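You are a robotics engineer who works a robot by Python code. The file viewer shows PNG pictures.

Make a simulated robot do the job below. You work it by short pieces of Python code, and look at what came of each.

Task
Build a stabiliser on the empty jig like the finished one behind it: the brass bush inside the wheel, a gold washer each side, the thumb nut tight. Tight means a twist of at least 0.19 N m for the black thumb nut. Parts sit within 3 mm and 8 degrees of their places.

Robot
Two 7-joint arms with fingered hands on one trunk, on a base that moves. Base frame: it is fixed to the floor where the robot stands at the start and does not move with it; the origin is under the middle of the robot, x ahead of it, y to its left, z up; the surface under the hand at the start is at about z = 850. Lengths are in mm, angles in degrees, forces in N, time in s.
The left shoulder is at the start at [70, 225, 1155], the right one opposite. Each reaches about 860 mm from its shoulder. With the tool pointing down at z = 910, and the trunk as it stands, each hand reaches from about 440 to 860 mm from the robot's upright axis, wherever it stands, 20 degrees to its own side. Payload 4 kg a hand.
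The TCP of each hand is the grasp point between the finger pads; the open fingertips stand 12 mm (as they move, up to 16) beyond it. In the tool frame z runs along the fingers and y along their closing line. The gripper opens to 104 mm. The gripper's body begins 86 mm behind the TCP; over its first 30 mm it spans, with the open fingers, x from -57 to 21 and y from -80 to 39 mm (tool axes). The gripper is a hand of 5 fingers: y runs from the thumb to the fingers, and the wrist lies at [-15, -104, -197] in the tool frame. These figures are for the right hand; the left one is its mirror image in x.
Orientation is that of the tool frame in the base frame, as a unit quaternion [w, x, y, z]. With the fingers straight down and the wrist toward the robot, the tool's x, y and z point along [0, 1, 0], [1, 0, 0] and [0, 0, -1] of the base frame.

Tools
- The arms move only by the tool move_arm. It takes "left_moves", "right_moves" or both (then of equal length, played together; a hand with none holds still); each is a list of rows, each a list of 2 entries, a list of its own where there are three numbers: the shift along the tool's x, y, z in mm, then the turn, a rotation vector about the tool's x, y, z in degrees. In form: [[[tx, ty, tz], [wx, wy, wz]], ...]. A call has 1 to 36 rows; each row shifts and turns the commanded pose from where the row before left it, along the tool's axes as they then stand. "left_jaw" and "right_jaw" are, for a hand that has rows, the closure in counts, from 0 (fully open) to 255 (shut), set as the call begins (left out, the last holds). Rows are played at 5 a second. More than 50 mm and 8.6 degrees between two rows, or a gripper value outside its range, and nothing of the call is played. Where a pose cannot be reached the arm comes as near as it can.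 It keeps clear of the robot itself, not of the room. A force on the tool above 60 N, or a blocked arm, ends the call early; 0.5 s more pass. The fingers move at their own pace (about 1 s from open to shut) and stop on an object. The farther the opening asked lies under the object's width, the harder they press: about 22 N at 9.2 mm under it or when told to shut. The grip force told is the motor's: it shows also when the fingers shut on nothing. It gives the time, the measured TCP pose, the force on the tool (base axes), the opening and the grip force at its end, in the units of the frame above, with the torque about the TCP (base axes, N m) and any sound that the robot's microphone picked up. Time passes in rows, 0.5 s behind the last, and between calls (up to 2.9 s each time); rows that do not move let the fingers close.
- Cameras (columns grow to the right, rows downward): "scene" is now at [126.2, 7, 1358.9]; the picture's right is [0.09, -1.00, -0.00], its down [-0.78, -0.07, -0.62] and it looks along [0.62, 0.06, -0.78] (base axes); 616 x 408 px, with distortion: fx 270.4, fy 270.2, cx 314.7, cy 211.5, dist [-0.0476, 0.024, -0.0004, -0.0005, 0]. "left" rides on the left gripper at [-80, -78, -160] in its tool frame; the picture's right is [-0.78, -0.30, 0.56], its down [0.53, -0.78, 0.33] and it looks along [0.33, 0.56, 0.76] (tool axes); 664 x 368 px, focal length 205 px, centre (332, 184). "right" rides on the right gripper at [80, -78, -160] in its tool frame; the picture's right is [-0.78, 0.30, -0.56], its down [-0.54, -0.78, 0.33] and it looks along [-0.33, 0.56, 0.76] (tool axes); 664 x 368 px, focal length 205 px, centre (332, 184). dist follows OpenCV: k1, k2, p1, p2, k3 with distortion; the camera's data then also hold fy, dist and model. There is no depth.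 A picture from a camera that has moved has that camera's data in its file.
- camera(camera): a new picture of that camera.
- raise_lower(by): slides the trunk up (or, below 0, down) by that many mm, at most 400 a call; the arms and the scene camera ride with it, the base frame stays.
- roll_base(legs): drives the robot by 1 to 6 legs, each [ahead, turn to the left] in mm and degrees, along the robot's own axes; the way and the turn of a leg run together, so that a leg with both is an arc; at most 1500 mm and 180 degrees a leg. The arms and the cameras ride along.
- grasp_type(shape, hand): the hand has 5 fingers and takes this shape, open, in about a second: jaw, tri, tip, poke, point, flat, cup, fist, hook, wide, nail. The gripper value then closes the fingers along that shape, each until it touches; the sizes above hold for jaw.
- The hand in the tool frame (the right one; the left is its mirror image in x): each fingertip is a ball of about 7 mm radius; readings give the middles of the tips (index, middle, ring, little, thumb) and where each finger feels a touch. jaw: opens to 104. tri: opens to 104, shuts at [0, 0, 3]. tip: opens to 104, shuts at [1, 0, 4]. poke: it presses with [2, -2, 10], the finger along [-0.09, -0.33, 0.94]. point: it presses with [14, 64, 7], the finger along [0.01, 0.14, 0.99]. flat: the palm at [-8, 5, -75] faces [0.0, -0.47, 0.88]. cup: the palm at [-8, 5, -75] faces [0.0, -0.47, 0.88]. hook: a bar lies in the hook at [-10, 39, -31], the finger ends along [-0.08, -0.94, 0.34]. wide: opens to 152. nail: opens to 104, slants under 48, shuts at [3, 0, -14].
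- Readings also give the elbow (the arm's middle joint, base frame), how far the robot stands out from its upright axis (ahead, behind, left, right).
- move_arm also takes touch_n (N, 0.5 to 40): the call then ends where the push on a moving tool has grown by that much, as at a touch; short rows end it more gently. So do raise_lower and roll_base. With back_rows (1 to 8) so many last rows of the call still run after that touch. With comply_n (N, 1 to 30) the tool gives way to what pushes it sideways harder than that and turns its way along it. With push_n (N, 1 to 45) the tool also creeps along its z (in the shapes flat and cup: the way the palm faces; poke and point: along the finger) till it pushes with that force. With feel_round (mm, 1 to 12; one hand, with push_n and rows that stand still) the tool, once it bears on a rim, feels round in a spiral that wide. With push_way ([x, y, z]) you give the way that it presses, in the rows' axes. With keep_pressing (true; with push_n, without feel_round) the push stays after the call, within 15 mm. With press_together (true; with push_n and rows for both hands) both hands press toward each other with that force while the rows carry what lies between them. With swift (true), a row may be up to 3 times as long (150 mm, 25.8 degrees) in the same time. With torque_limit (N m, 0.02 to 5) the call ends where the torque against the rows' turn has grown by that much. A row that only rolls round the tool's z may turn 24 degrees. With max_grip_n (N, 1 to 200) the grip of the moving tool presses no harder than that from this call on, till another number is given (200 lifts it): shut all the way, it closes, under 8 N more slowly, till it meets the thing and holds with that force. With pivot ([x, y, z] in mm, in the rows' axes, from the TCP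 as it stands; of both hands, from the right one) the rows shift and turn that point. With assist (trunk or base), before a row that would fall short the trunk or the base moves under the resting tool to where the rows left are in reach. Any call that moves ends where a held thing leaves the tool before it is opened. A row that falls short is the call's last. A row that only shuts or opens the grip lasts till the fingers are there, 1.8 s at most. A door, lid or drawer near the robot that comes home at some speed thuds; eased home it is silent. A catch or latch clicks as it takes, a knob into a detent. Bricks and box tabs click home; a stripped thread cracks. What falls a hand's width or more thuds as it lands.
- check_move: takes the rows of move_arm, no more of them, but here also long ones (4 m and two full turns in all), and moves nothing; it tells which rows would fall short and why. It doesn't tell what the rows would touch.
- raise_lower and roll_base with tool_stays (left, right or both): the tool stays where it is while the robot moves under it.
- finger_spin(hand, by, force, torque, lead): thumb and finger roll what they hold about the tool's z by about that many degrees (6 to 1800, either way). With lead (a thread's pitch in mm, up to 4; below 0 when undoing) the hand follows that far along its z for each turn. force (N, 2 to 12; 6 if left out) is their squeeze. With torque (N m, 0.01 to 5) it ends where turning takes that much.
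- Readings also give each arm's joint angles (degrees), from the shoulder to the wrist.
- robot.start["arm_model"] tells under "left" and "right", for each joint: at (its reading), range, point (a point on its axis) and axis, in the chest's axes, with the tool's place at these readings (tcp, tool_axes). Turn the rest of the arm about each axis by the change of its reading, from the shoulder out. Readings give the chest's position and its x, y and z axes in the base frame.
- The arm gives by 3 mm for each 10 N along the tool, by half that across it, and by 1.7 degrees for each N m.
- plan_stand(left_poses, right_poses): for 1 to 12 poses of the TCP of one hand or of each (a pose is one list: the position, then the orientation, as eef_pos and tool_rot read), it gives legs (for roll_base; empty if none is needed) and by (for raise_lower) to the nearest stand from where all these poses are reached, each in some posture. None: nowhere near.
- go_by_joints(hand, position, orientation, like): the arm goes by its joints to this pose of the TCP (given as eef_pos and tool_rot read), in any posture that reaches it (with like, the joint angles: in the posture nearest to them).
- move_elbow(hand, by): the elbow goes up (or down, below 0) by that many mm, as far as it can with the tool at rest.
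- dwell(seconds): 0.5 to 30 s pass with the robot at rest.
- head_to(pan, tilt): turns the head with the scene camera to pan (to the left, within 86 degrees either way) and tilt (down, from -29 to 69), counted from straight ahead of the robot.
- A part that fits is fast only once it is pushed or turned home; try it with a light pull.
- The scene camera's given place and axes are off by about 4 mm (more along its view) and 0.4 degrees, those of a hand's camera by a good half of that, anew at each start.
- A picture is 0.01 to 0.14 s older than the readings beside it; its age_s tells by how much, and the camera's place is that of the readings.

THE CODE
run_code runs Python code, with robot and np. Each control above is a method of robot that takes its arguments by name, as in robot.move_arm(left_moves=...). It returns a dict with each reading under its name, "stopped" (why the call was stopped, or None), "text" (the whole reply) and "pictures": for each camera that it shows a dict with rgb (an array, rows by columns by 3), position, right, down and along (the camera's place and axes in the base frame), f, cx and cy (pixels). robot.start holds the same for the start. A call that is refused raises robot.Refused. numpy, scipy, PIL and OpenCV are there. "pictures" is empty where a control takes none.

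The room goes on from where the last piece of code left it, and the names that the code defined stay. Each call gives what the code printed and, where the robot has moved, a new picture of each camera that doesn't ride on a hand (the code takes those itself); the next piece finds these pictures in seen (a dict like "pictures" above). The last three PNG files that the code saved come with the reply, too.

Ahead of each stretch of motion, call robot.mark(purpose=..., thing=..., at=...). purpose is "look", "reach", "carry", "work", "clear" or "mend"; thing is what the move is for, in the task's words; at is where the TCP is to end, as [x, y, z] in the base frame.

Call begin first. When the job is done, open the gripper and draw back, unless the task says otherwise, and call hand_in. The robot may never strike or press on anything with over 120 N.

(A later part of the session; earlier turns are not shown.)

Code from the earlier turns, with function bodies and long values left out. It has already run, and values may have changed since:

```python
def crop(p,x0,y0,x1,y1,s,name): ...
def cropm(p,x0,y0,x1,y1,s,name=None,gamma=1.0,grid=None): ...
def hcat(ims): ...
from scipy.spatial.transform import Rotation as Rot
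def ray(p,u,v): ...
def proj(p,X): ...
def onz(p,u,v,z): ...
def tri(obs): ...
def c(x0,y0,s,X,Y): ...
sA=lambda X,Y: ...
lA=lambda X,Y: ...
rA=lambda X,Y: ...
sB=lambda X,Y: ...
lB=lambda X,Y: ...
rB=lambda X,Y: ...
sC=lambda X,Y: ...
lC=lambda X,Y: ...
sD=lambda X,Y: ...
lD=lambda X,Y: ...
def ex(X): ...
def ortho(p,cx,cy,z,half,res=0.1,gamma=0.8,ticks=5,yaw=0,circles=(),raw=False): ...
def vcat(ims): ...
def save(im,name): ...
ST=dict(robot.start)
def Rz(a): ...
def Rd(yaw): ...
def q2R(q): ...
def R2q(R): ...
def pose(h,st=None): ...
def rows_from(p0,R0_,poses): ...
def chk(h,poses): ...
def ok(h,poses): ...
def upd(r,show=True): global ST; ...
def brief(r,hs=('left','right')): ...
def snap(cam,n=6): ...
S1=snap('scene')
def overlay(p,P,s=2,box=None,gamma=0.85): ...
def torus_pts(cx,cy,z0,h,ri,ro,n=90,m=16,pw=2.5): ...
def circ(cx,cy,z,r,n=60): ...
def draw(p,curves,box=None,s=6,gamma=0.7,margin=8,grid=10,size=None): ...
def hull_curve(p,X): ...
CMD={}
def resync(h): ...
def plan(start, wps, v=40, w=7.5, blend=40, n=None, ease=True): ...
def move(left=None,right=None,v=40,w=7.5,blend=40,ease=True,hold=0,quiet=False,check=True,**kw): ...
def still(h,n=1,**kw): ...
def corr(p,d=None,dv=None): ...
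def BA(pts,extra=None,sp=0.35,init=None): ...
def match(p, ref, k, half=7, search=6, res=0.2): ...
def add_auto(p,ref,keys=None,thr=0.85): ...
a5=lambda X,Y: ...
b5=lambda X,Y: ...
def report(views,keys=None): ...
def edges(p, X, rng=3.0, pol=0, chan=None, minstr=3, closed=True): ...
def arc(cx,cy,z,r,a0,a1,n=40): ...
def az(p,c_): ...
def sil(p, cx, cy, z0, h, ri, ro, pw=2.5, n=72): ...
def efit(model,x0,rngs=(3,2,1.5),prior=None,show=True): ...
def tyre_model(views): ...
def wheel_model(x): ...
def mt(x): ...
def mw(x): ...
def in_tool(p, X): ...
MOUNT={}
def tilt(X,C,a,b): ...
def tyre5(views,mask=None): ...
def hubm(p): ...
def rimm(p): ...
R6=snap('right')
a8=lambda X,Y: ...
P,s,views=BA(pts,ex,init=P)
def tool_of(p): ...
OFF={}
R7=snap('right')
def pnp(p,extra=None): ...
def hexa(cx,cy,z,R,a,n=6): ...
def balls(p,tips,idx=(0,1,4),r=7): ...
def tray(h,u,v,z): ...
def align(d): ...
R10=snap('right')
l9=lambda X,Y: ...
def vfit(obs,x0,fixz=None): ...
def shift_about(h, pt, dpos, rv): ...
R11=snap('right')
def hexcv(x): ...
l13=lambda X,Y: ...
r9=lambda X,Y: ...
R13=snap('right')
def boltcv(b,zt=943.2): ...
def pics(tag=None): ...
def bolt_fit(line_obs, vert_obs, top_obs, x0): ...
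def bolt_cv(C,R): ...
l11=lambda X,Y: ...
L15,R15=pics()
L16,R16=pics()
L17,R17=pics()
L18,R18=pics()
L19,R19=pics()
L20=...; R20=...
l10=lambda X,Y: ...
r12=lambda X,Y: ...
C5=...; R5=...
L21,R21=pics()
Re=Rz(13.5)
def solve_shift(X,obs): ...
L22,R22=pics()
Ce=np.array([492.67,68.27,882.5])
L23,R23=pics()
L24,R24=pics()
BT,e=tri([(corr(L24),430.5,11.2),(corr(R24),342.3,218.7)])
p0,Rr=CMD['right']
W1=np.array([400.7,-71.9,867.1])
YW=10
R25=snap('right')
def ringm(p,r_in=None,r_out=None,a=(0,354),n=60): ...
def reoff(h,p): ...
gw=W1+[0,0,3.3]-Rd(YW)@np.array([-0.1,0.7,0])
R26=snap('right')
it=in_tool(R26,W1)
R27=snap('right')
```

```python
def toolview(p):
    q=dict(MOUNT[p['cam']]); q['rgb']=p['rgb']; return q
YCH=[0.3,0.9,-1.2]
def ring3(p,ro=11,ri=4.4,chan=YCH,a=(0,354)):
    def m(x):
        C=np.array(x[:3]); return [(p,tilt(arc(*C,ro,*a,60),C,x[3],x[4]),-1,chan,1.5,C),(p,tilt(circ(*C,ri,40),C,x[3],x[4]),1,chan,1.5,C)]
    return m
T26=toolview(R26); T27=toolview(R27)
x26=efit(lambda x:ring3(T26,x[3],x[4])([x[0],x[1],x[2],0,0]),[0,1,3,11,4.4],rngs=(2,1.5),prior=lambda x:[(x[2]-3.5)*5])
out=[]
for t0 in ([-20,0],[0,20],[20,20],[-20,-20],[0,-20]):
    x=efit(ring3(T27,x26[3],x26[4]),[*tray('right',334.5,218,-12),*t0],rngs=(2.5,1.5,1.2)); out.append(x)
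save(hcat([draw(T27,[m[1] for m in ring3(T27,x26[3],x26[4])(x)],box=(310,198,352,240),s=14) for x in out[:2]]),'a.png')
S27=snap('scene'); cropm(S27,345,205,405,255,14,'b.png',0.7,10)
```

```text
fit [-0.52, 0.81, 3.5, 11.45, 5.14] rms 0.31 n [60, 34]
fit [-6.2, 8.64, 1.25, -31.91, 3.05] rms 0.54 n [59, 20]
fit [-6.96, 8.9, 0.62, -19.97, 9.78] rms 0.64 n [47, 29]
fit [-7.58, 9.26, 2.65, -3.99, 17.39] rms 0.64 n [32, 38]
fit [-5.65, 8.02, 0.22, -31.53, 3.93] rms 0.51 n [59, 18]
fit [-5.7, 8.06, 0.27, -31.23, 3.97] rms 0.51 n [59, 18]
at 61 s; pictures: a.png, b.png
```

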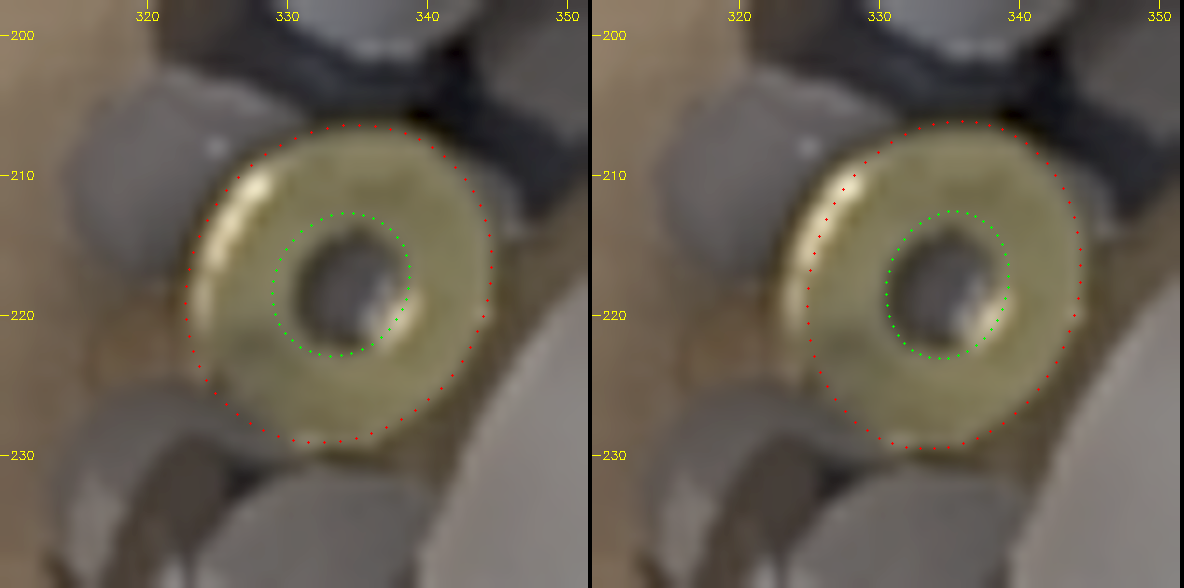

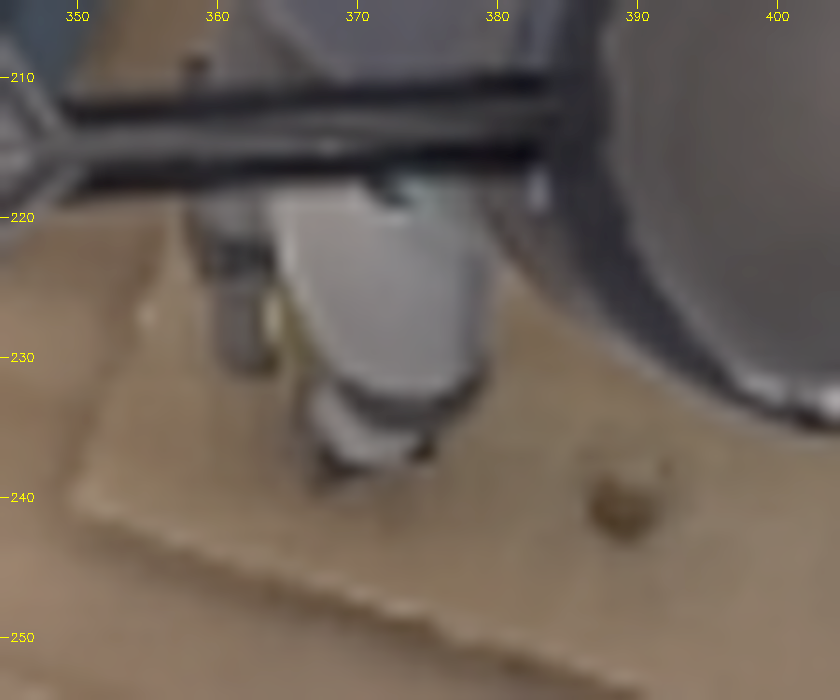

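```python
def balls_in(pv,pr,tips,rs):
    T_,R=tool_of(pr); o=corr(pv)['position']; out=[]
    for tip,r in zip(tips,rs):
        C=T_+R@np.array(tip); d=C-o; d/=np.linalg.norm(d); a=np.cross(d,[0,0,1]); a/=np.linalg.norm(a); b=np.cross(d,a)
        t=np.linspace(0,2*np.pi,30,endpoint=False); out.append(C+r*(np.outer(np.cos(t),a)+np.outer(np.sin(t),b)))
    return out
ims=[draw(L16,balls_in(L16,R16,[[8.3,20,4],[-8.2,19.8,4.2],[0,-20.8,3]],[6,6,7]),box=(405,0,490,95),s=8),
draw(L20,balls_in(L20,R20,[[1.1,6.7,3.6],[0.2,-11,3.2]],[6,7]),box=(400,0,475,75),s=10)]
ims2=[draw(R16,balls_in(R16,R16,[[8.3,20,4],[-8.2,19.8,4.2],[0,-20.8,3]],[6,6,7]),box=(300,185,355,255),s=8),draw(L18,balls_in(L18,R18,[[1.0,17,3.6],[0,-18.5,3]],[6,7]),box=(400,0,495,75),s=8)]
save(vcat([hcat(ims),hcat(ims2)]),'a.png')
np.set_printoptions(precision=2)
for nm,C,R,pr,zz in (('tip',C5,R5,R20,3.2),):
    T_,R_=tool_of(pr); a=R_.T@(C-T_); u=R_.T@R[:,2]; print(nm,a+u*(zz-a[2])/u[2])
for pr in (R6,R7,R10,R11,R13,R15,R17,R18,R19,R20,R21,R22,R23,R24,R25,R26): print(tool_of(pr)[0]-pr['tool'][0])
```

```text
tip [ 0.96 -1.49  3.2 ]
[ 0.65  1.29 -0.89]
[0.67 1.02 0.19]
[ 0.67  1.13 -1.62]
[ 1.89  1.51 -0.39]
[ 1.34  1.94 -0.65]
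[ 0.79  2.43 -0.57]
[0.24 0.8  0.53]
[ 0.28  1.09 -0.38]
[0.49 0.83 0.24]
[ 1.35  1.68 -1.27]
[ 0.52  2.02 -0.75]
[-0.3   1.57 -0.91]
[ 1.15  0.26 -0.32]
[-0.1   1.85 -0.77]
[ 0.68  0.4  -1.52]
[-0.03  1.18 -0.36]
at 61 s; pictures: a.png
```

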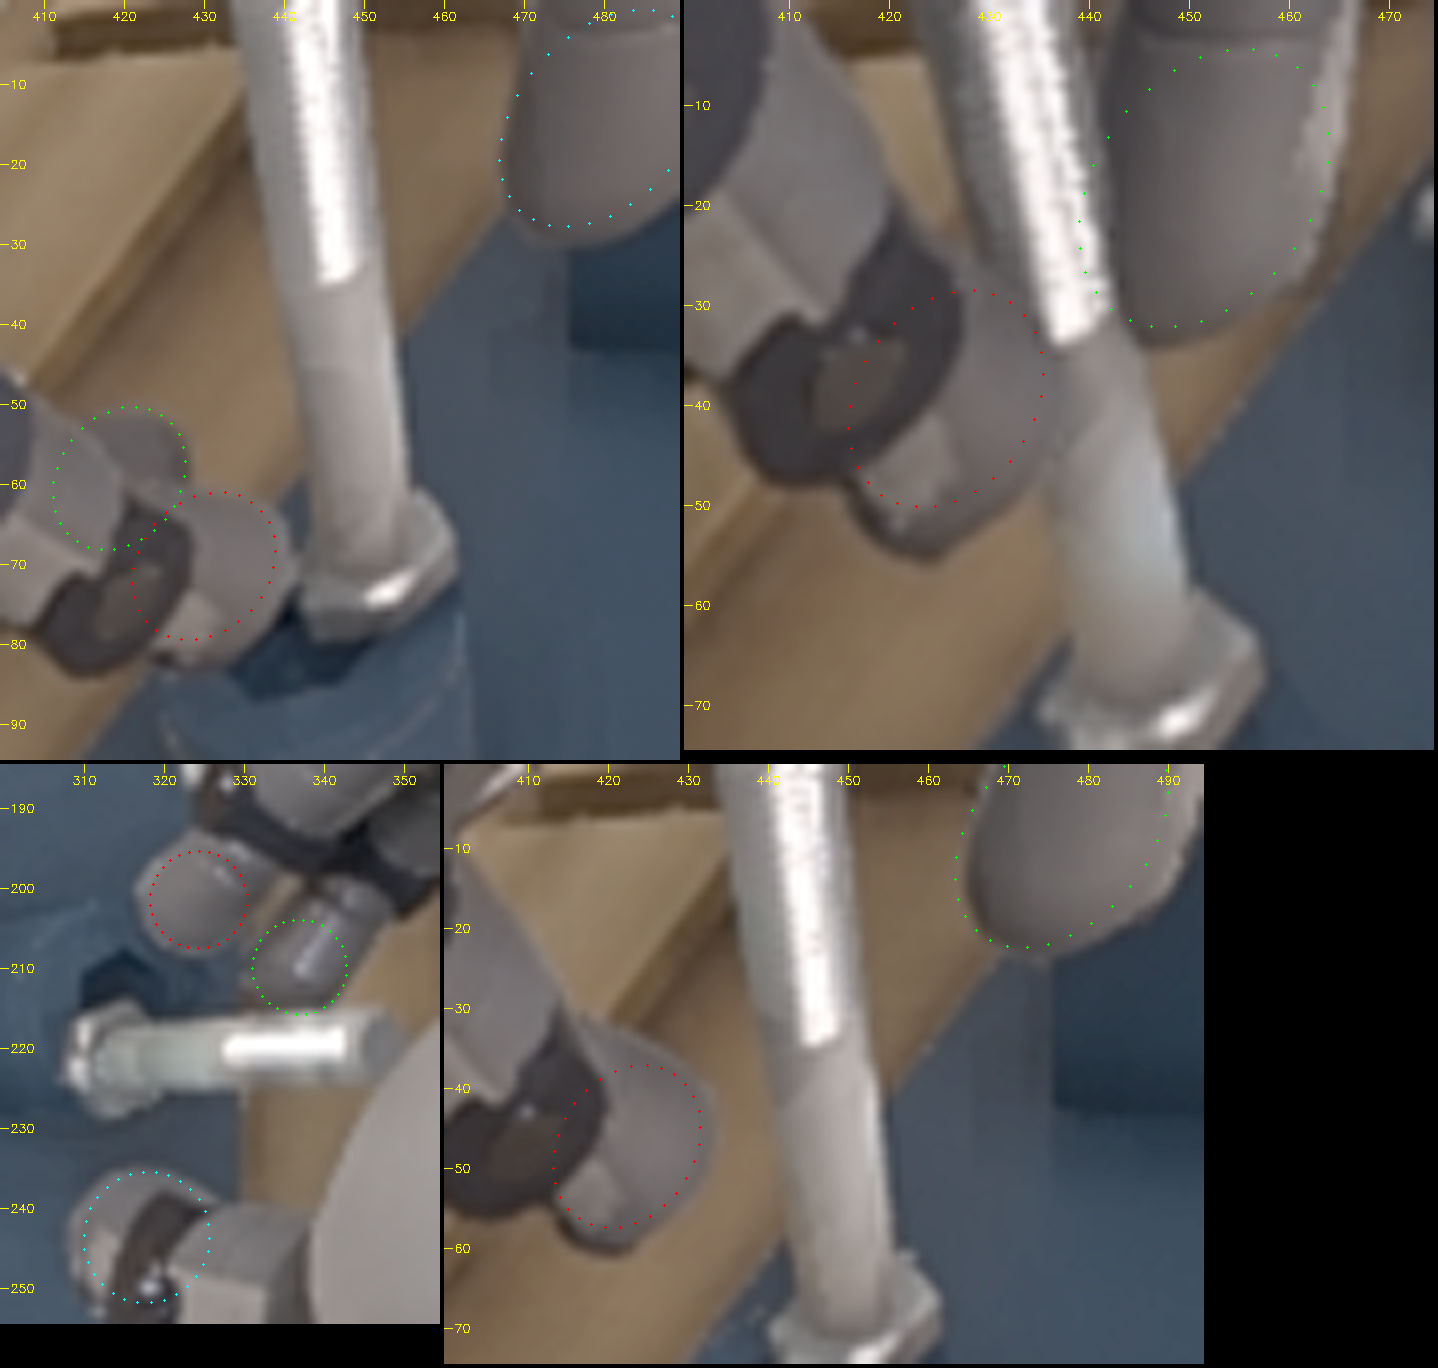

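```python
robot.mark(purpose='mend',thing='gold washer (lay it flat on the board)',at=[492,-112,867.5])
reoff('right',R26)
p0,Rr=CMD['right']
move(right=[(p0+[0,0,24],Rr)],v=5,right_jaw=240)
R28=snap('right'); T28=toolview(R28)
save(hcat([cropm(R27,295,190,360,255,11,None,0.7,10),cropm(R28,295,190,360,255,11,None,0.7,10)]),'a.png')
```

```text
tool [399.77 -71.92 871.14] reading [399.7 -73.  871.2] rot err [ 0.09  0.36 -0.15]
stopped: stopped in row 7 (right hand): the held thing left the tool; the commanded pose is now the measured one
t: 63.4 | right joints allow a turn about the tool's z of: [290.0, -50.0] | stopped in row 7 (right hand): the held thing left the tool; the commanded pose is now the measured one
right pos [400.9 -72.1 896.2] rot [ 0.16  0.49 10.07] F [0.0, 0.5, -0.4] T [0.0, 0.01, 0.01] w 5.8 gf 0.0 tri
   tips [[9.1, 10.1, 3.5], [-8.7, 10.6, 3.7], [-24.8, -6.4, -56.9], [-37.1, -7.2, -62.3], [-0.3, -11.0, 3.3]] q [61.9, 36.4, -71.9, 125.9, -143.0, 91.2, -110.6]
   meas-cmd [0. 0. 0.]
at 63 s; pictures: scene, a.png
```

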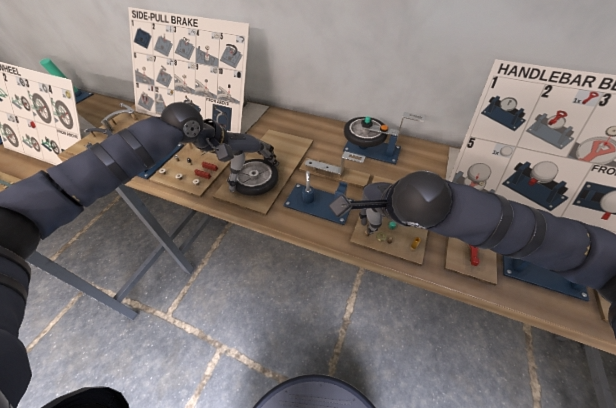

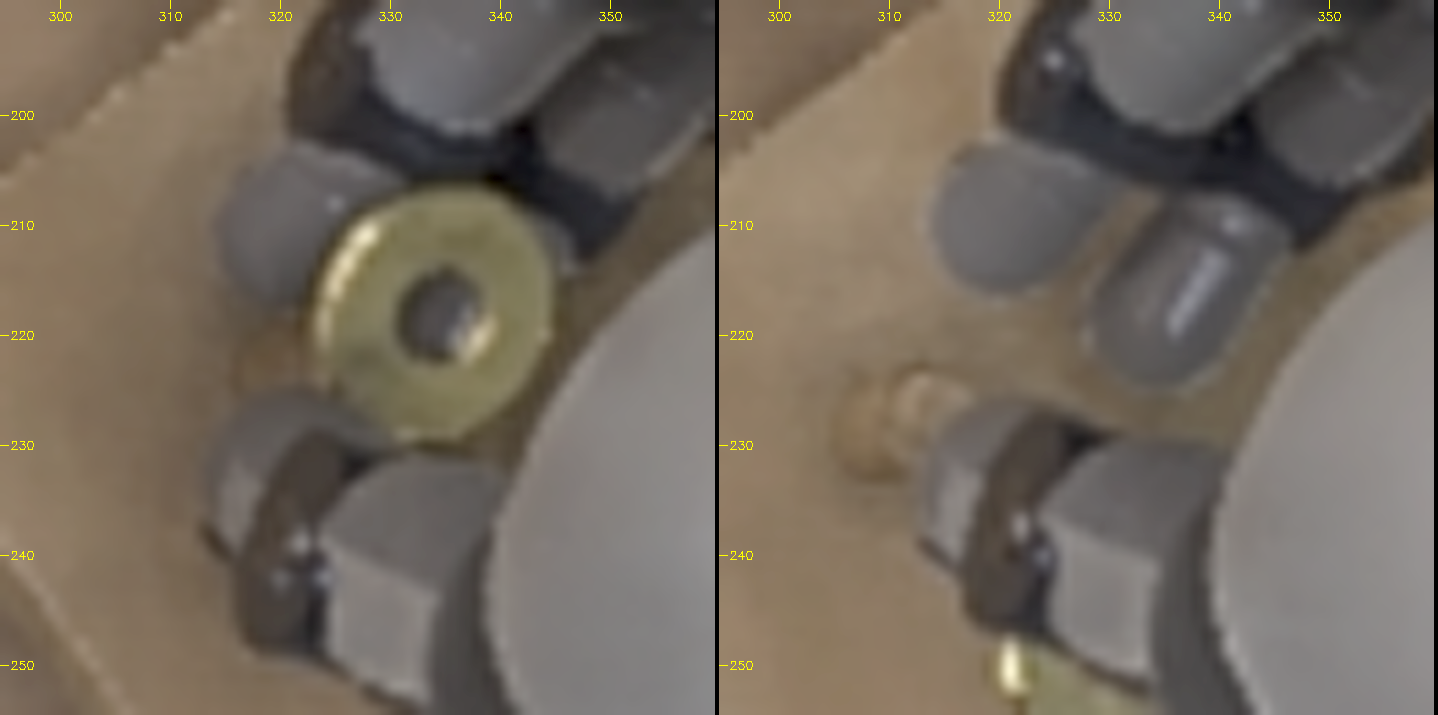

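```python
add_auto(R28,R25,keys=['jig s3','jig s4','jig s2'],thr=0.85); pnp(R28)
S28=snap('scene')
save(hcat([cropm(R28,280,200,400,320,7,None,0.7,10),cropm(S28,345,200,425,265,9,None,0.7,10)]),'a.png')
```

```text
jig s3 0.99 [1.  0.4 0. ]; jig s4 0.99 [1.2 0.6 0. ]; jig s2 0.99 [1.2 0.8 0. ]; 
pnp n 3 [-0.66, -0.41, -0.32, -0.02, 0.03, -0.0] rms px 0.09
at 63 s; pictures: a.png
```

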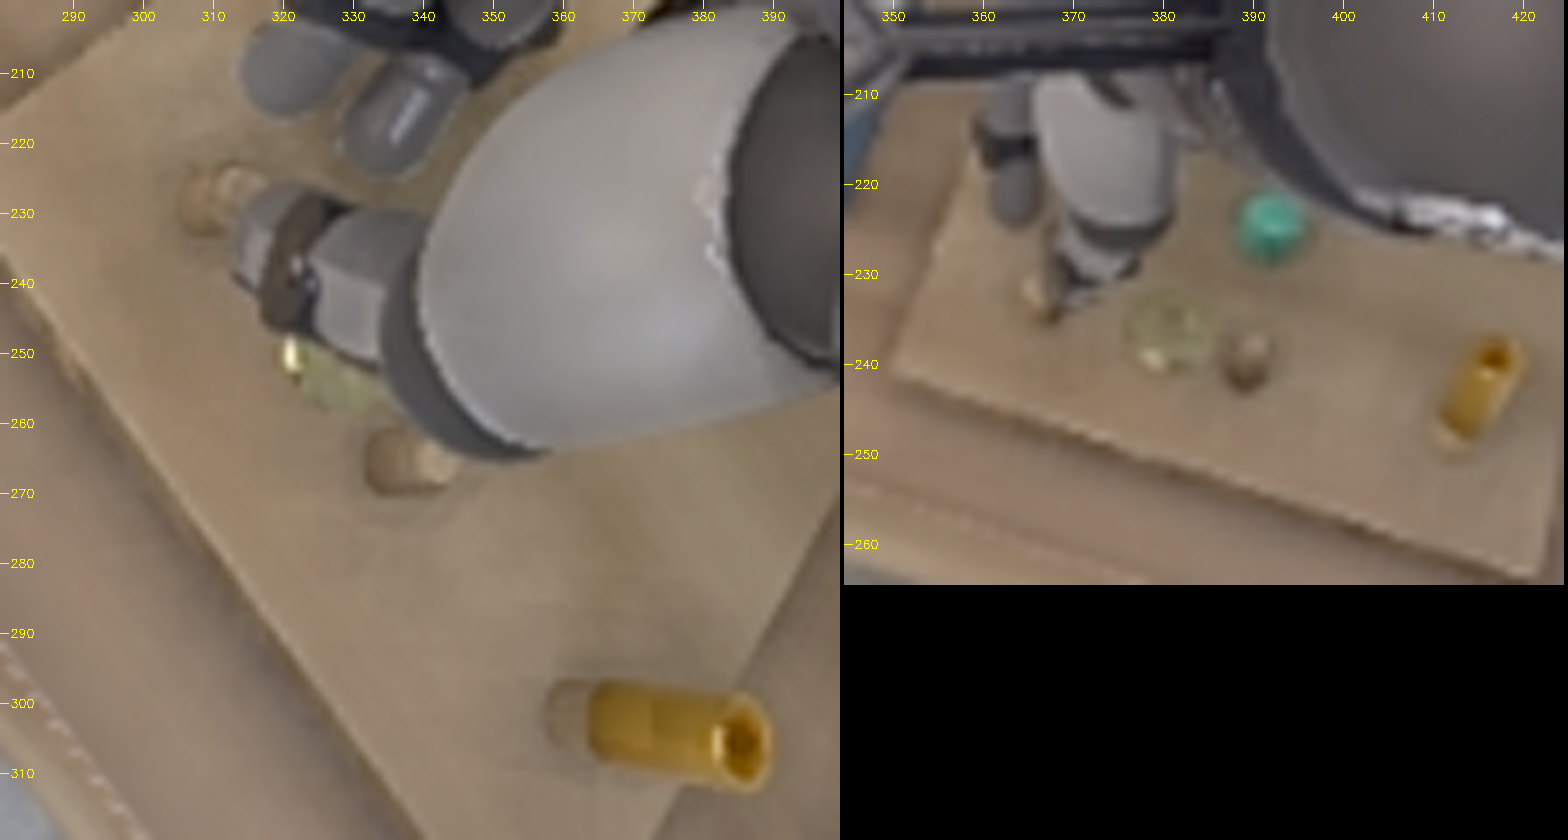

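```python
add_auto(S28,S1,keys=['jig s1','jig s2','jig s4','br hole1','br hole2','m s2'],thr=0.85); pnp(S28)
Wa=onz(corr(S28),*c(345,200,9,1168-844,332),857.7); print(Wa)
reoff('right',R28)
YW=-6
g=np.array([Wa[0],Wa[1],900])-Rd(YW)@np.array([2,0,0])
robot.mark(purpose='mend',thing='gold washer fallen on the board',at=[g[0],g[1],860])
move(right=[(g+[0,0,3],Rd(YW))],v=14,w=6)
r=upd(robot.grasp_type(shape='nail',hand='right')); brief(r,['right'])
move(right=[(g+[0,0,-14],Rd(YW))],v=5,right_jaw=174)
R29=snap('right'); add_auto(R29,R25,keys=['jig s3','jig s4','jig s2'],thr=0.85); pnp(R29)
save(draw(R29,[circ(*Wa,11,30)]+balls(R29,ST['right_fingertips'],(0,4)),box=(270,165,390,290),s=8),'a.png')
```

```text
jig s1 0.96 [-0.4  0.4  0. ]; jig s2 0.99 [0.  0.2 0. ]; jig s4 0.98 [0. 0. 0.]; br hole1 0.99 [-0.2 -0.2  0. ]; br hole2 0.97 [0.6 0.2 0. ]; m s2 0.99 [-1.  -0.2  0. ]; 
pnp n 6 [0.01, -0.04, -0.01, -0.01, -0.01, 0.0] rms px 0.1
[ 397.15 -102.33  857.7 ]
tool [400.56 -71.54 894.43] reading [400.9 -72.1 896.2] rot err [ 0.11  0.07 -0.16]
stopped: None
t: 64.7 | right joints allow a turn about the tool's z of: [280.0, -60.0]
right pos [ 396.5 -105.5  904.6] rot [ 0.08 -0.41 -6.32] F [0.1, 0.8, 0.6] T [-0.02, -0.03, 0.02] w 5.8 gf 0.1 tri
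   tips [[9.1, 10.1, 3.5], [-8.7, 10.6, 3.7], [-24.9, -7.7, -54.8], [-36.7, -8.1, -62.2], [-0.3, -11.0, 3.3]] q [64.4, 37.7, -73.8, 128.6, -144.0, 101.2, -95.4]
   meas-cmd [-0.44 -1.18  1.6 ]
t: 65.6
right pos [ 396.7 -105.   904.7] rot [ 0.   -0.16 -6.08] F [0.0, 0.7, 0.8] T [0.01, -0.01, -0.03] w 92.3 gf 0.1 nail
   tips [[0.3, 56.6, 3.1], [-9.6, -4.6, -46.1], [-24.9, -7.7, -54.8], [-36.7, -8.1, -62.2], [0.8, -55.8, 2.8]] q [64.5, 37.6, -73.8, 128.5, -143.9, 101.3, -95.5]
stopped: None
t: 68.2 | right joints allow a turn about the tool's z of: [280.0, -60.0]
right pos [ 397.2 -104.2  886.7] rot [ 0.   -0.16 -6.08] F [0.6, -0.5, 0.5] T [0.02, 0.01, 0.01] w 35.2 gf 5.3 nail
   tips [[1.9, 22.0, -14.2], [-8.8, -3.1, -47.8], [-24.7, -6.9, -55.6], [-36.7, -8.1, -62.2], [1.1, -27.0, -14.8]] q [65.8, 38.5, -78.9, 127.7, -145.2, 97.7, -92.9]
   meas-cmd [0.26 0.12 0.7 ]
jig s3 0.98 [1.6 0.2 0. ]; jig s4 0.98 [1.  0.2 0. ]; jig s2 0.99 [1.2 0.8 0. ]; 
pnp n 3 [-0.46, -0.17, -0.68, -0.01, 0.04, -0.01] rms px 0.08
at 68 s; pictures: scene, a.png
```

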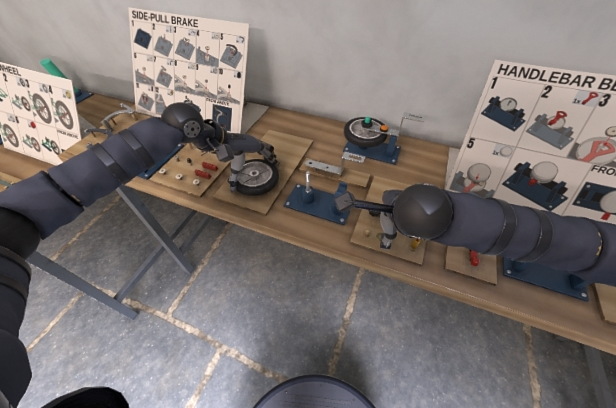

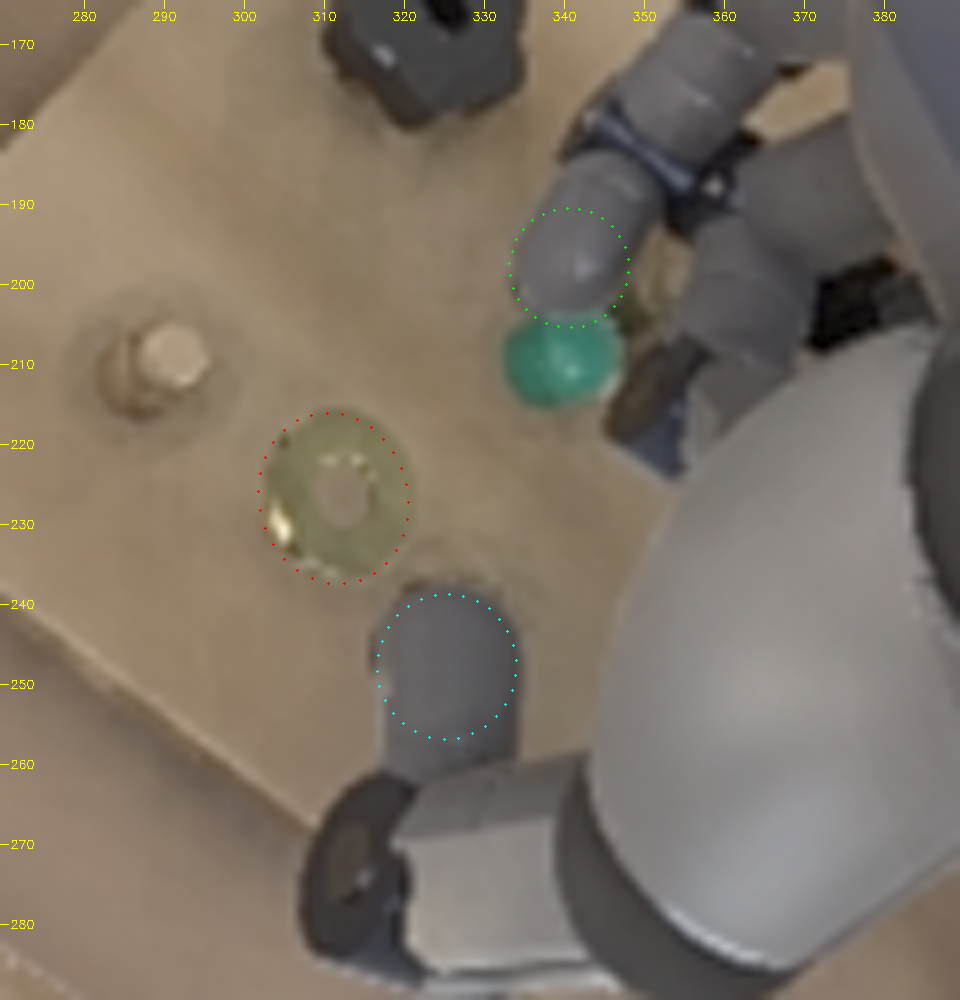

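```python
def wfit(p,X,z=857.7,a=(0,354),rngs=(2,1.5),show=True):
    x=efit(lambda x:[(p,arc(x[0],x[1],z,x[2],*a,60),-1,YCH,1.5,np.array([x[0],x[1],z]))],[X[0],X[1],11.2],rngs=rngs,show=show); return x
xw=wfit(R29,Wa); Wa=np.array([xw[0],xw[1],857.2])
print(robot.check_move(right_moves=[[[0,0,0],[0,0,0]]])['text'])
reoff('right',R29)
g=np.array([Wa[0],Wa[1],852.8])-Rd(YW)@np.array([1.8,-1.0,0])
move(right=[(g,Rd(YW))],v=10)
R30=snap('right'); add_auto(R30,R25,keys=['jig s3','jig s4','jig s2'],thr=0.85); pnp(R30)
print('washer in tool',in_tool(R30,Wa),tool_of(R30)[0])
save(draw(R30,[circ(*Wa,11,30)]+balls(R30,ST['right_fingertips'],(0,4)),box=(290,175,380,290),s=8),'a.png')
```

```text
fit [397.88, -103.12, 11.27] rms 0.43 n [36]
every row is in reach
right fingertips at the last pose, as now bent (base frame): [[419.0, -105.0, 901.0], [391.0, -113.0, 935.0], [386.0, -129.0, 943.0], [384.0, -140.0, 949.0], [370.0, -101.0, 902.0]]
tool [ 396.81 -103.98  885.03] reading [ 397.2 -104.2  886.7] rot err [ 0.04 -0.15 -0.09]
stopped: None
t: 69.6 | right joints allow a turn about the tool's z of: [280.0, -60.0]
right pos [ 397.5 -105.2  854.4] rot [ 0.   -0.16 -6.08] F [-0.1, 0.4, 0.2] T [0.02, -0.02, -0.03] w 33.6 gf 0.1 nail
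   tips [[2.1, 24.4, -14.2], [-9.4, -3.6, -46.8], [-25.1, -7.3, -55.6], [-36.0, -8.7, -61.6], [1.9, -24.2, -15.2]] q [62.9, 38.7, -81.8, 125.6, -149.7, 94.1, -92.3]
   meas-cmd [-1.19 -0.18  1.6 ]
jig s3 0.98 [0.6 0.2 0. ]; jig s4 0.98 [0.8 0.4 0. ]; 
pnp n 2 [-0.44, -0.28, -0.19, -0.01, 0.01, 0.0] rms px 0.12
washer in tool [ 1.11 -0.98 -4.61] [ 398.75 -104.32  852.59]
at 70 s; pictures: scene, a.png
```

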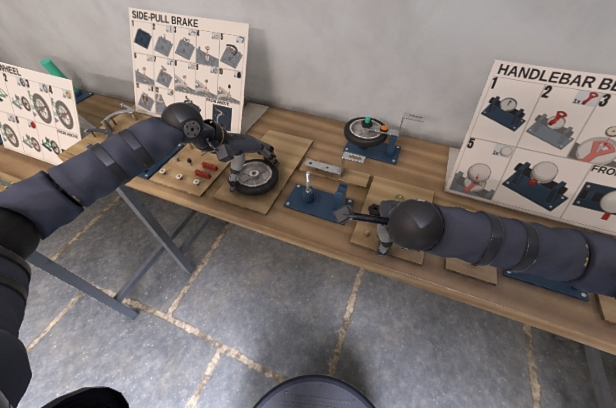

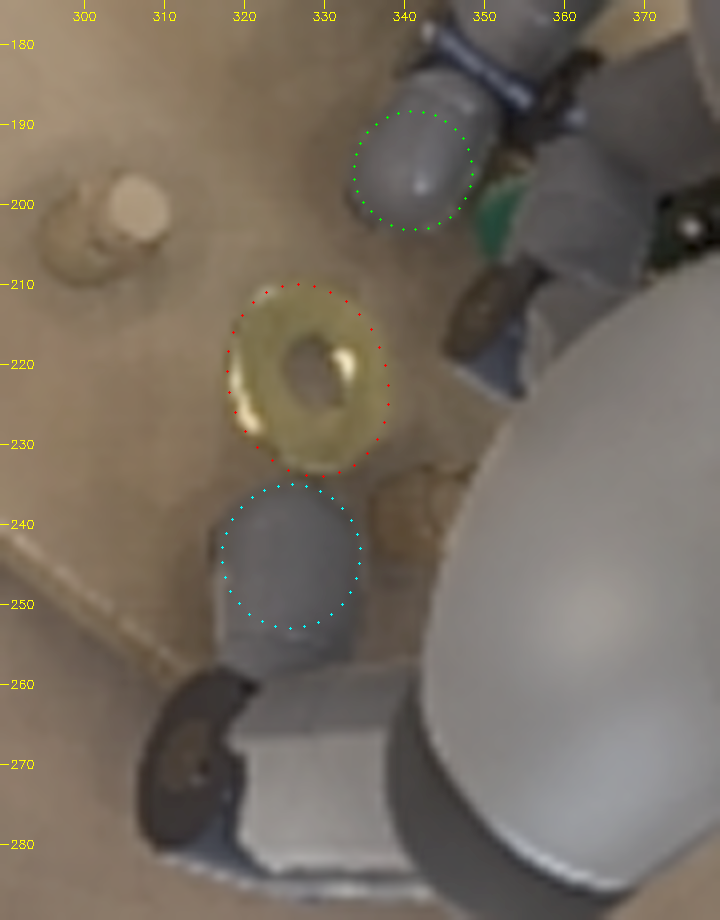

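```python
Z=[[0,0,0],[0,0,0]]
def rows(h,rs,**kw):
    r=upd(robot.move_arm(**{h+'_moves':rs},**kw)); print('stopped:',r['stopped']); brief(r,[h]); return r
r=rows('right',[[[-1.4,-0.9,0],[0,0,0]]]+[Z]*4,push_n=3)
r=rows('right',[Z]*5,right_jaw=255,max_grip_n=5,push_n=3); resync('right')
R31=snap('right'); add_auto(R31,R25,keys=['jig s3','jig s4','jig s2'],thr=0.85); pnp(R31); print(tool_of(R31)[0])
save(draw(R31,[circ(*Wa,11,30)]+balls(R31,ST['right_fingertips'],(0,4)),box=(300,185,370,265),s=11),'a.png')
```

```text
stopped: None
t: 71.0 | right joints allow a turn about the tool's z of: [280.0, -60.0]
right pos [ 396.8 -106.8  850.3] rot [ 0.08 -0.41 -6.16] F [0.7, 0.2, 3.0] T [0.03, -0.08, 0.0] w 33.7 gf 0.0 nail
   tips [[1.7, 23.1, -13.9], [-9.4, -3.6, -46.8], [-25.1, -7.3, -55.6], [-36.0, -8.7, -61.6], [1.9, -24.2, -15.2]] q [62.5, 39.1, -82.1, 125.7, -150.4, 93.6, -92.1]
    right_mean force: [0.34, -0.33, 2.0]
    right_touch: [[6.0, 19.0, -7.2], -, -, -, -]
stopped: None
t: 72.5 | right joints allow a turn about the tool's z of: [280.0, -60.0]
right pos [ 396.  -105.4  850.4] rot [ 0.08 -0.24 -6.16] F [-1.0, -1.2, 3.6] T [0.01, -0.01, -0.03] w 16.3 gf 4.8 nail
   tips [[3.0, 14.2, -14.1], [-9.6, -2.9, -50.4], [-24.5, -6.4, -57.9], [-35.7, -8.0, -64.5], [3.2, -16.7, -15.6]] q [62.5, 39.1, -82.1, 125.8, -150.2, 93.7, -92.1]
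    right_mean force: [0.24, -0.37, 3.09]
    right_touch: [[3.9, 11.6, -7.6], -, -, -, [2.3, -11.7, -7.8]]
jig s3 0.98 [ 0.2 -0.4  0. ]; jig s4 0.98 [0. 0. 0.]; 
pnp n 2 [0.06, 0.08, -0.11, 0.0, 0.0, 0.02] rms px 0.15
[ 397.22 -106.13  849.75]
at 73 s; pictures: scene, a.png
```

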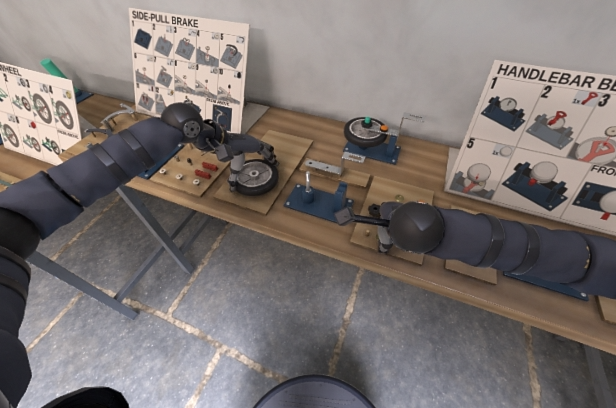

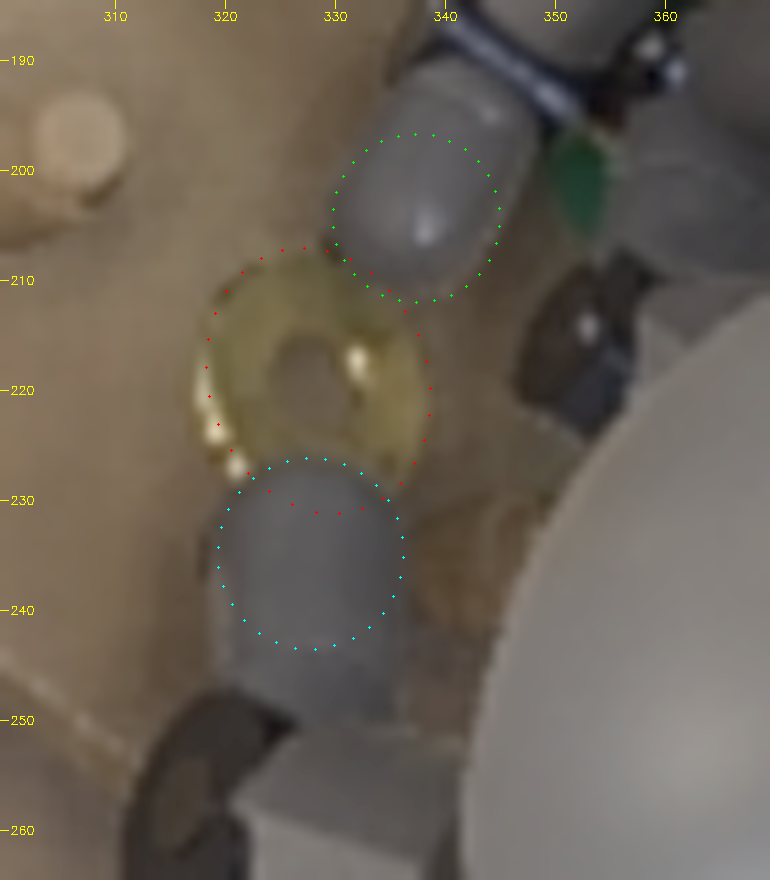

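```python
robot.mark(purpose='carry',thing='gold washer onto the bolt',at=[492,66,945])
r=rows('right',[[[0,0,-8],[0,0,0]]]*4); resync('right')
R32=snap('right'); add_auto(R32,R25,keys=['jig s3','jig s4','jig s2'],thr=0.85); pnp(R32); print(tool_of(R32)[0])
save(hcat([cropm(R31,300,190,360,250,11,None,0.7,10),cropm(R32,300,190,360,250,11,None,0.7,10)]),'a.png')
```

```text
stopped: None
t: 73.9 | right joints allow a turn about the tool's z of: [280.0, -60.0]
right pos [ 396.  -105.7  882. ] rot [ 0.   -0.16 -6.16] F [0.3, -0.5, -0.5] T [-0.01, 0.01, 0.01] w 15.1 gf 3.0 nail
   tips [[2.4, 14.6, -12.8], [-9.7, -4.0, -55.0], [-24.5, -5.3, -62.0], [-36.6, -6.1, -67.9], [3.2, -16.7, -15.6]] q [65.6, 39.0, -79.6, 127.6, -145.8, 96.8, -92.8]
    right_touch: [[2.9, 9.7, -7.0], -, -, -, [1.6, -11.1, -8.6]]
jig s3 0.99 [-1.8  0.6  0. ]; jig s4 0.98 [-1.6  0.8  0. ]; jig s2 0.98 [-1.8 -0.2  0. ]; 
pnp n 3 [0.74, -0.56, 0.94, -0.0, -0.04, -0.01] rms px 0.12
[ 396.98 -105.94  880.14]
at 74 s; pictures: scene, a.png
```

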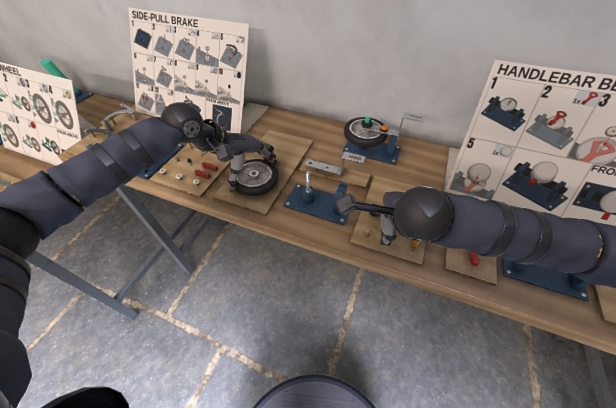

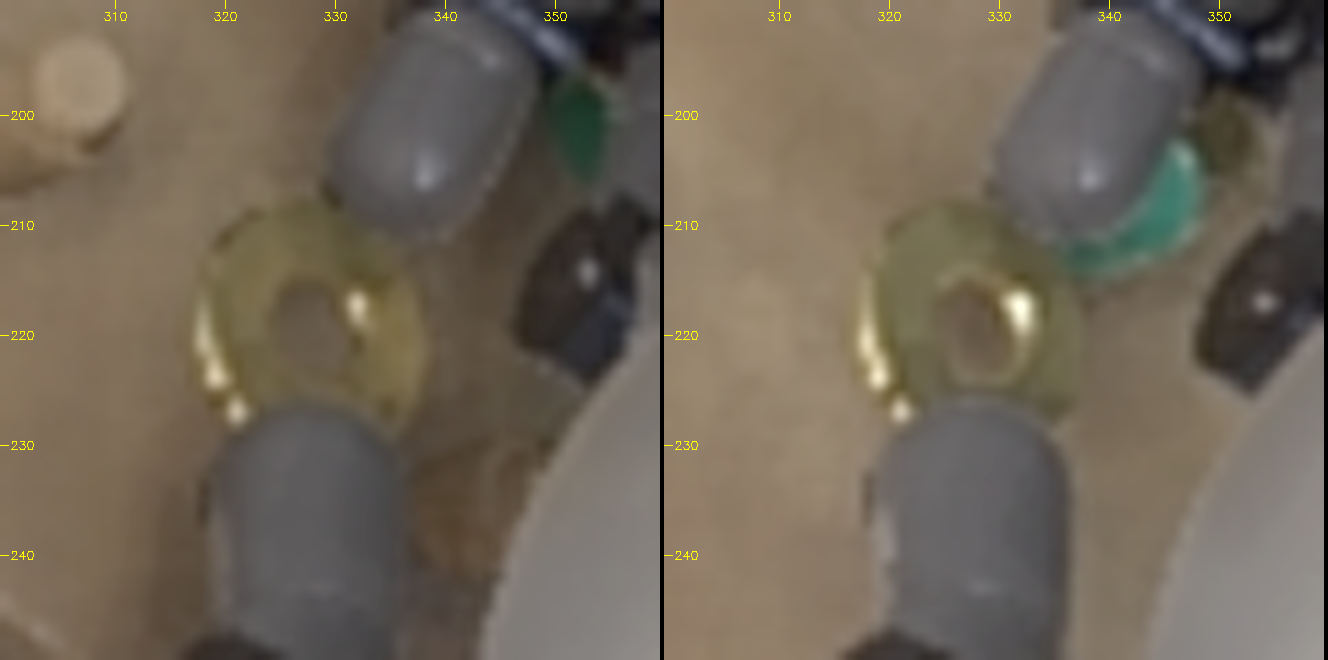

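```python
def washer_in_tool(p,z,x0=None):
    T=toolview(p); x0=tray('right',328.3,219.4,z) if x0 is None else x0
    def m(x):
        C=np.array([x[0],x[1],z]); return [(T,arc(*C,11.1,-20,70,25),-1,YCH,1.2,C),(T,arc(C[0],C[1],z+1,11.1,-70,-20,15),-1,YCH,1.2,C),(T,arc(*C,11.1,170,235,20),-1,YCH,1.2,C)]
    x=efit(m,x0[:2],rngs=(2,1.5)); return np.array([x[0],x[1],z]),m(x)
wt,mm=washer_in_tool(R32,-7.95); print(wt)
im0=draw(toolview(R32),[m[1] for m in mm]+[circ(*wt,4.4,20)],box=(305,198,350,243),s=12)
reoff('right',R32)
YW=27
BT=np.array([493.0,68.25,944.65])
g=BT+[0,0,6]-Rd(YW)@(wt+[0,0,2.1])
p0=CMD['right'][0]
move(right=[(np.array([p0[0]+10,p0[1]+15,962]),Rd(0)),(np.array([g[0],g[1],968]),Rd(YW)),(g,Rd(YW))],v=26,blend=16)
L33,R33=pics()
def tipcv(b): return [circ(b[0],b[1],b[2],2.7,16),circ(b[0],b[1],b[2]-1.5,4,20)]
T_,R_=tool_of(R33); wn=T_+R_@wt; print('washer top centre',wn,'bolt',BT)
save(hcat([im0,draw(R33,tipcv(BT)+[circ(*wn,11.1,30),circ(*wn,4.4,20)],box=(295,195,350,250),s=10),draw(L33,tipcv(BT)+[circ(*wn,11.1,30)],box=(400,0,465,45),s=8)]),'a.png')
```

```text
fit [4.08, -0.88] rms 0.54 n [24, 15, 6]
[ 4.08 -0.88 -7.95]
tool [ 396.98 -105.94  880.14] reading [ 396.  -105.7  882. ] rot err [ 0.07 -0.08  0.06]
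stopped: None
t: 77.4 | right joints allow a turn about the tool's z of: [110.0, -30.0]
right pos [495.3  62.7 944.4] rot [ 0.    0.33 27.07] F [-0.1, -1.0, 0.9] T [-0.01, 0.02, 0.0] w 14.2 gf 4.3 nail
   tips [[3.2, 13.8, -12.5], [-8.8, -3.0, -56.3], [-25.0, -5.5, -63.0], [-36.6, -6.1, -67.9], [1.8, -16.5, -13.9]] q [77.3, 14.8, -76.3, 93.8, -129.6, 76.6, -129.9]
    right_touch: [[-0.3, 9.2, -7.9], -, -, -, [1.0, -11.8, -6.7]]
   meas-cmd [-0.34 -2.32 -0.4 ]
jig s1 0.99 [ 1. -2.  0.]; jig s2 0.99 [ 1.  -1.8  0. ]; jig s4 0.99 [ 1. -1.  0.]; br hole1 0.99 [ 0.4 -1.8  0. ]; 
pnp n 4 [-1.0, 2.03, 0.53, -0.02, 0.04, 0.02] rms px 0.14
jig s1 0.99 [0.4 0.4 0. ]; jig s2 0.99 [0.6 0.6 0. ]; jig s4 0.99 [0.8 1.4 0. ]; 
pnp n 3 [-0.73, -0.5, 0.73, -0.04, 0.02, -0.0] rms px 0.17
washer top centre [493.64  67.13 952.2 ] bolt [493.    68.25 944.65]
at 77 s; pictures: scene, a.png
```

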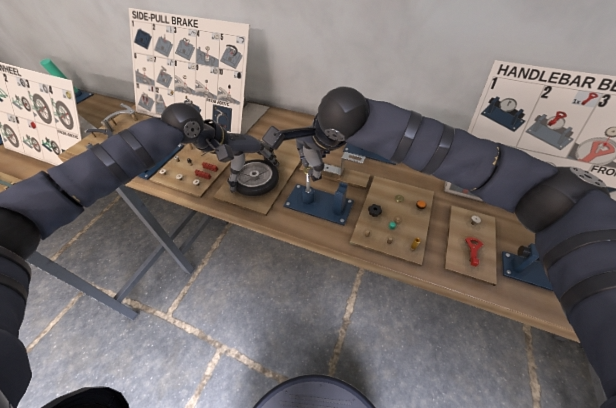

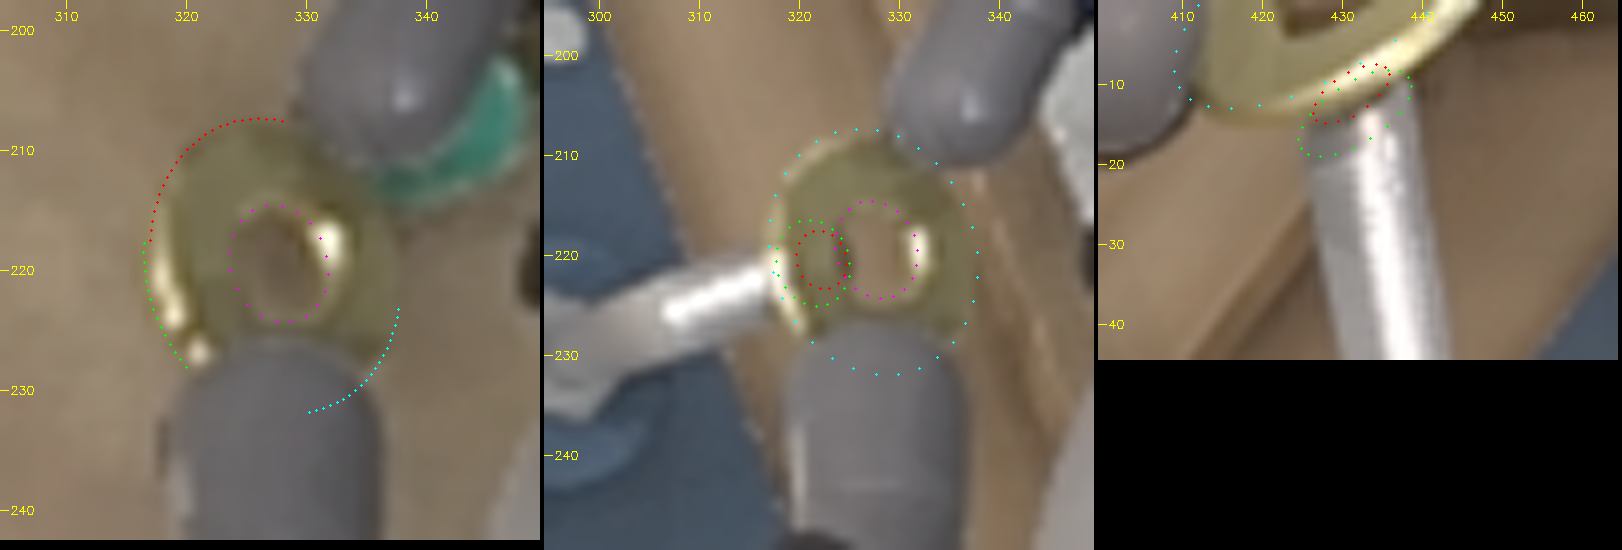

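```python
save(hcat([cropm(R33,305,200,345,240,20,None,0.7,5),cropm(L33,400,0,455,30,14,None,0.7,5)]),'a.png')
```

```text
at 77 s; pictures: a.png
```

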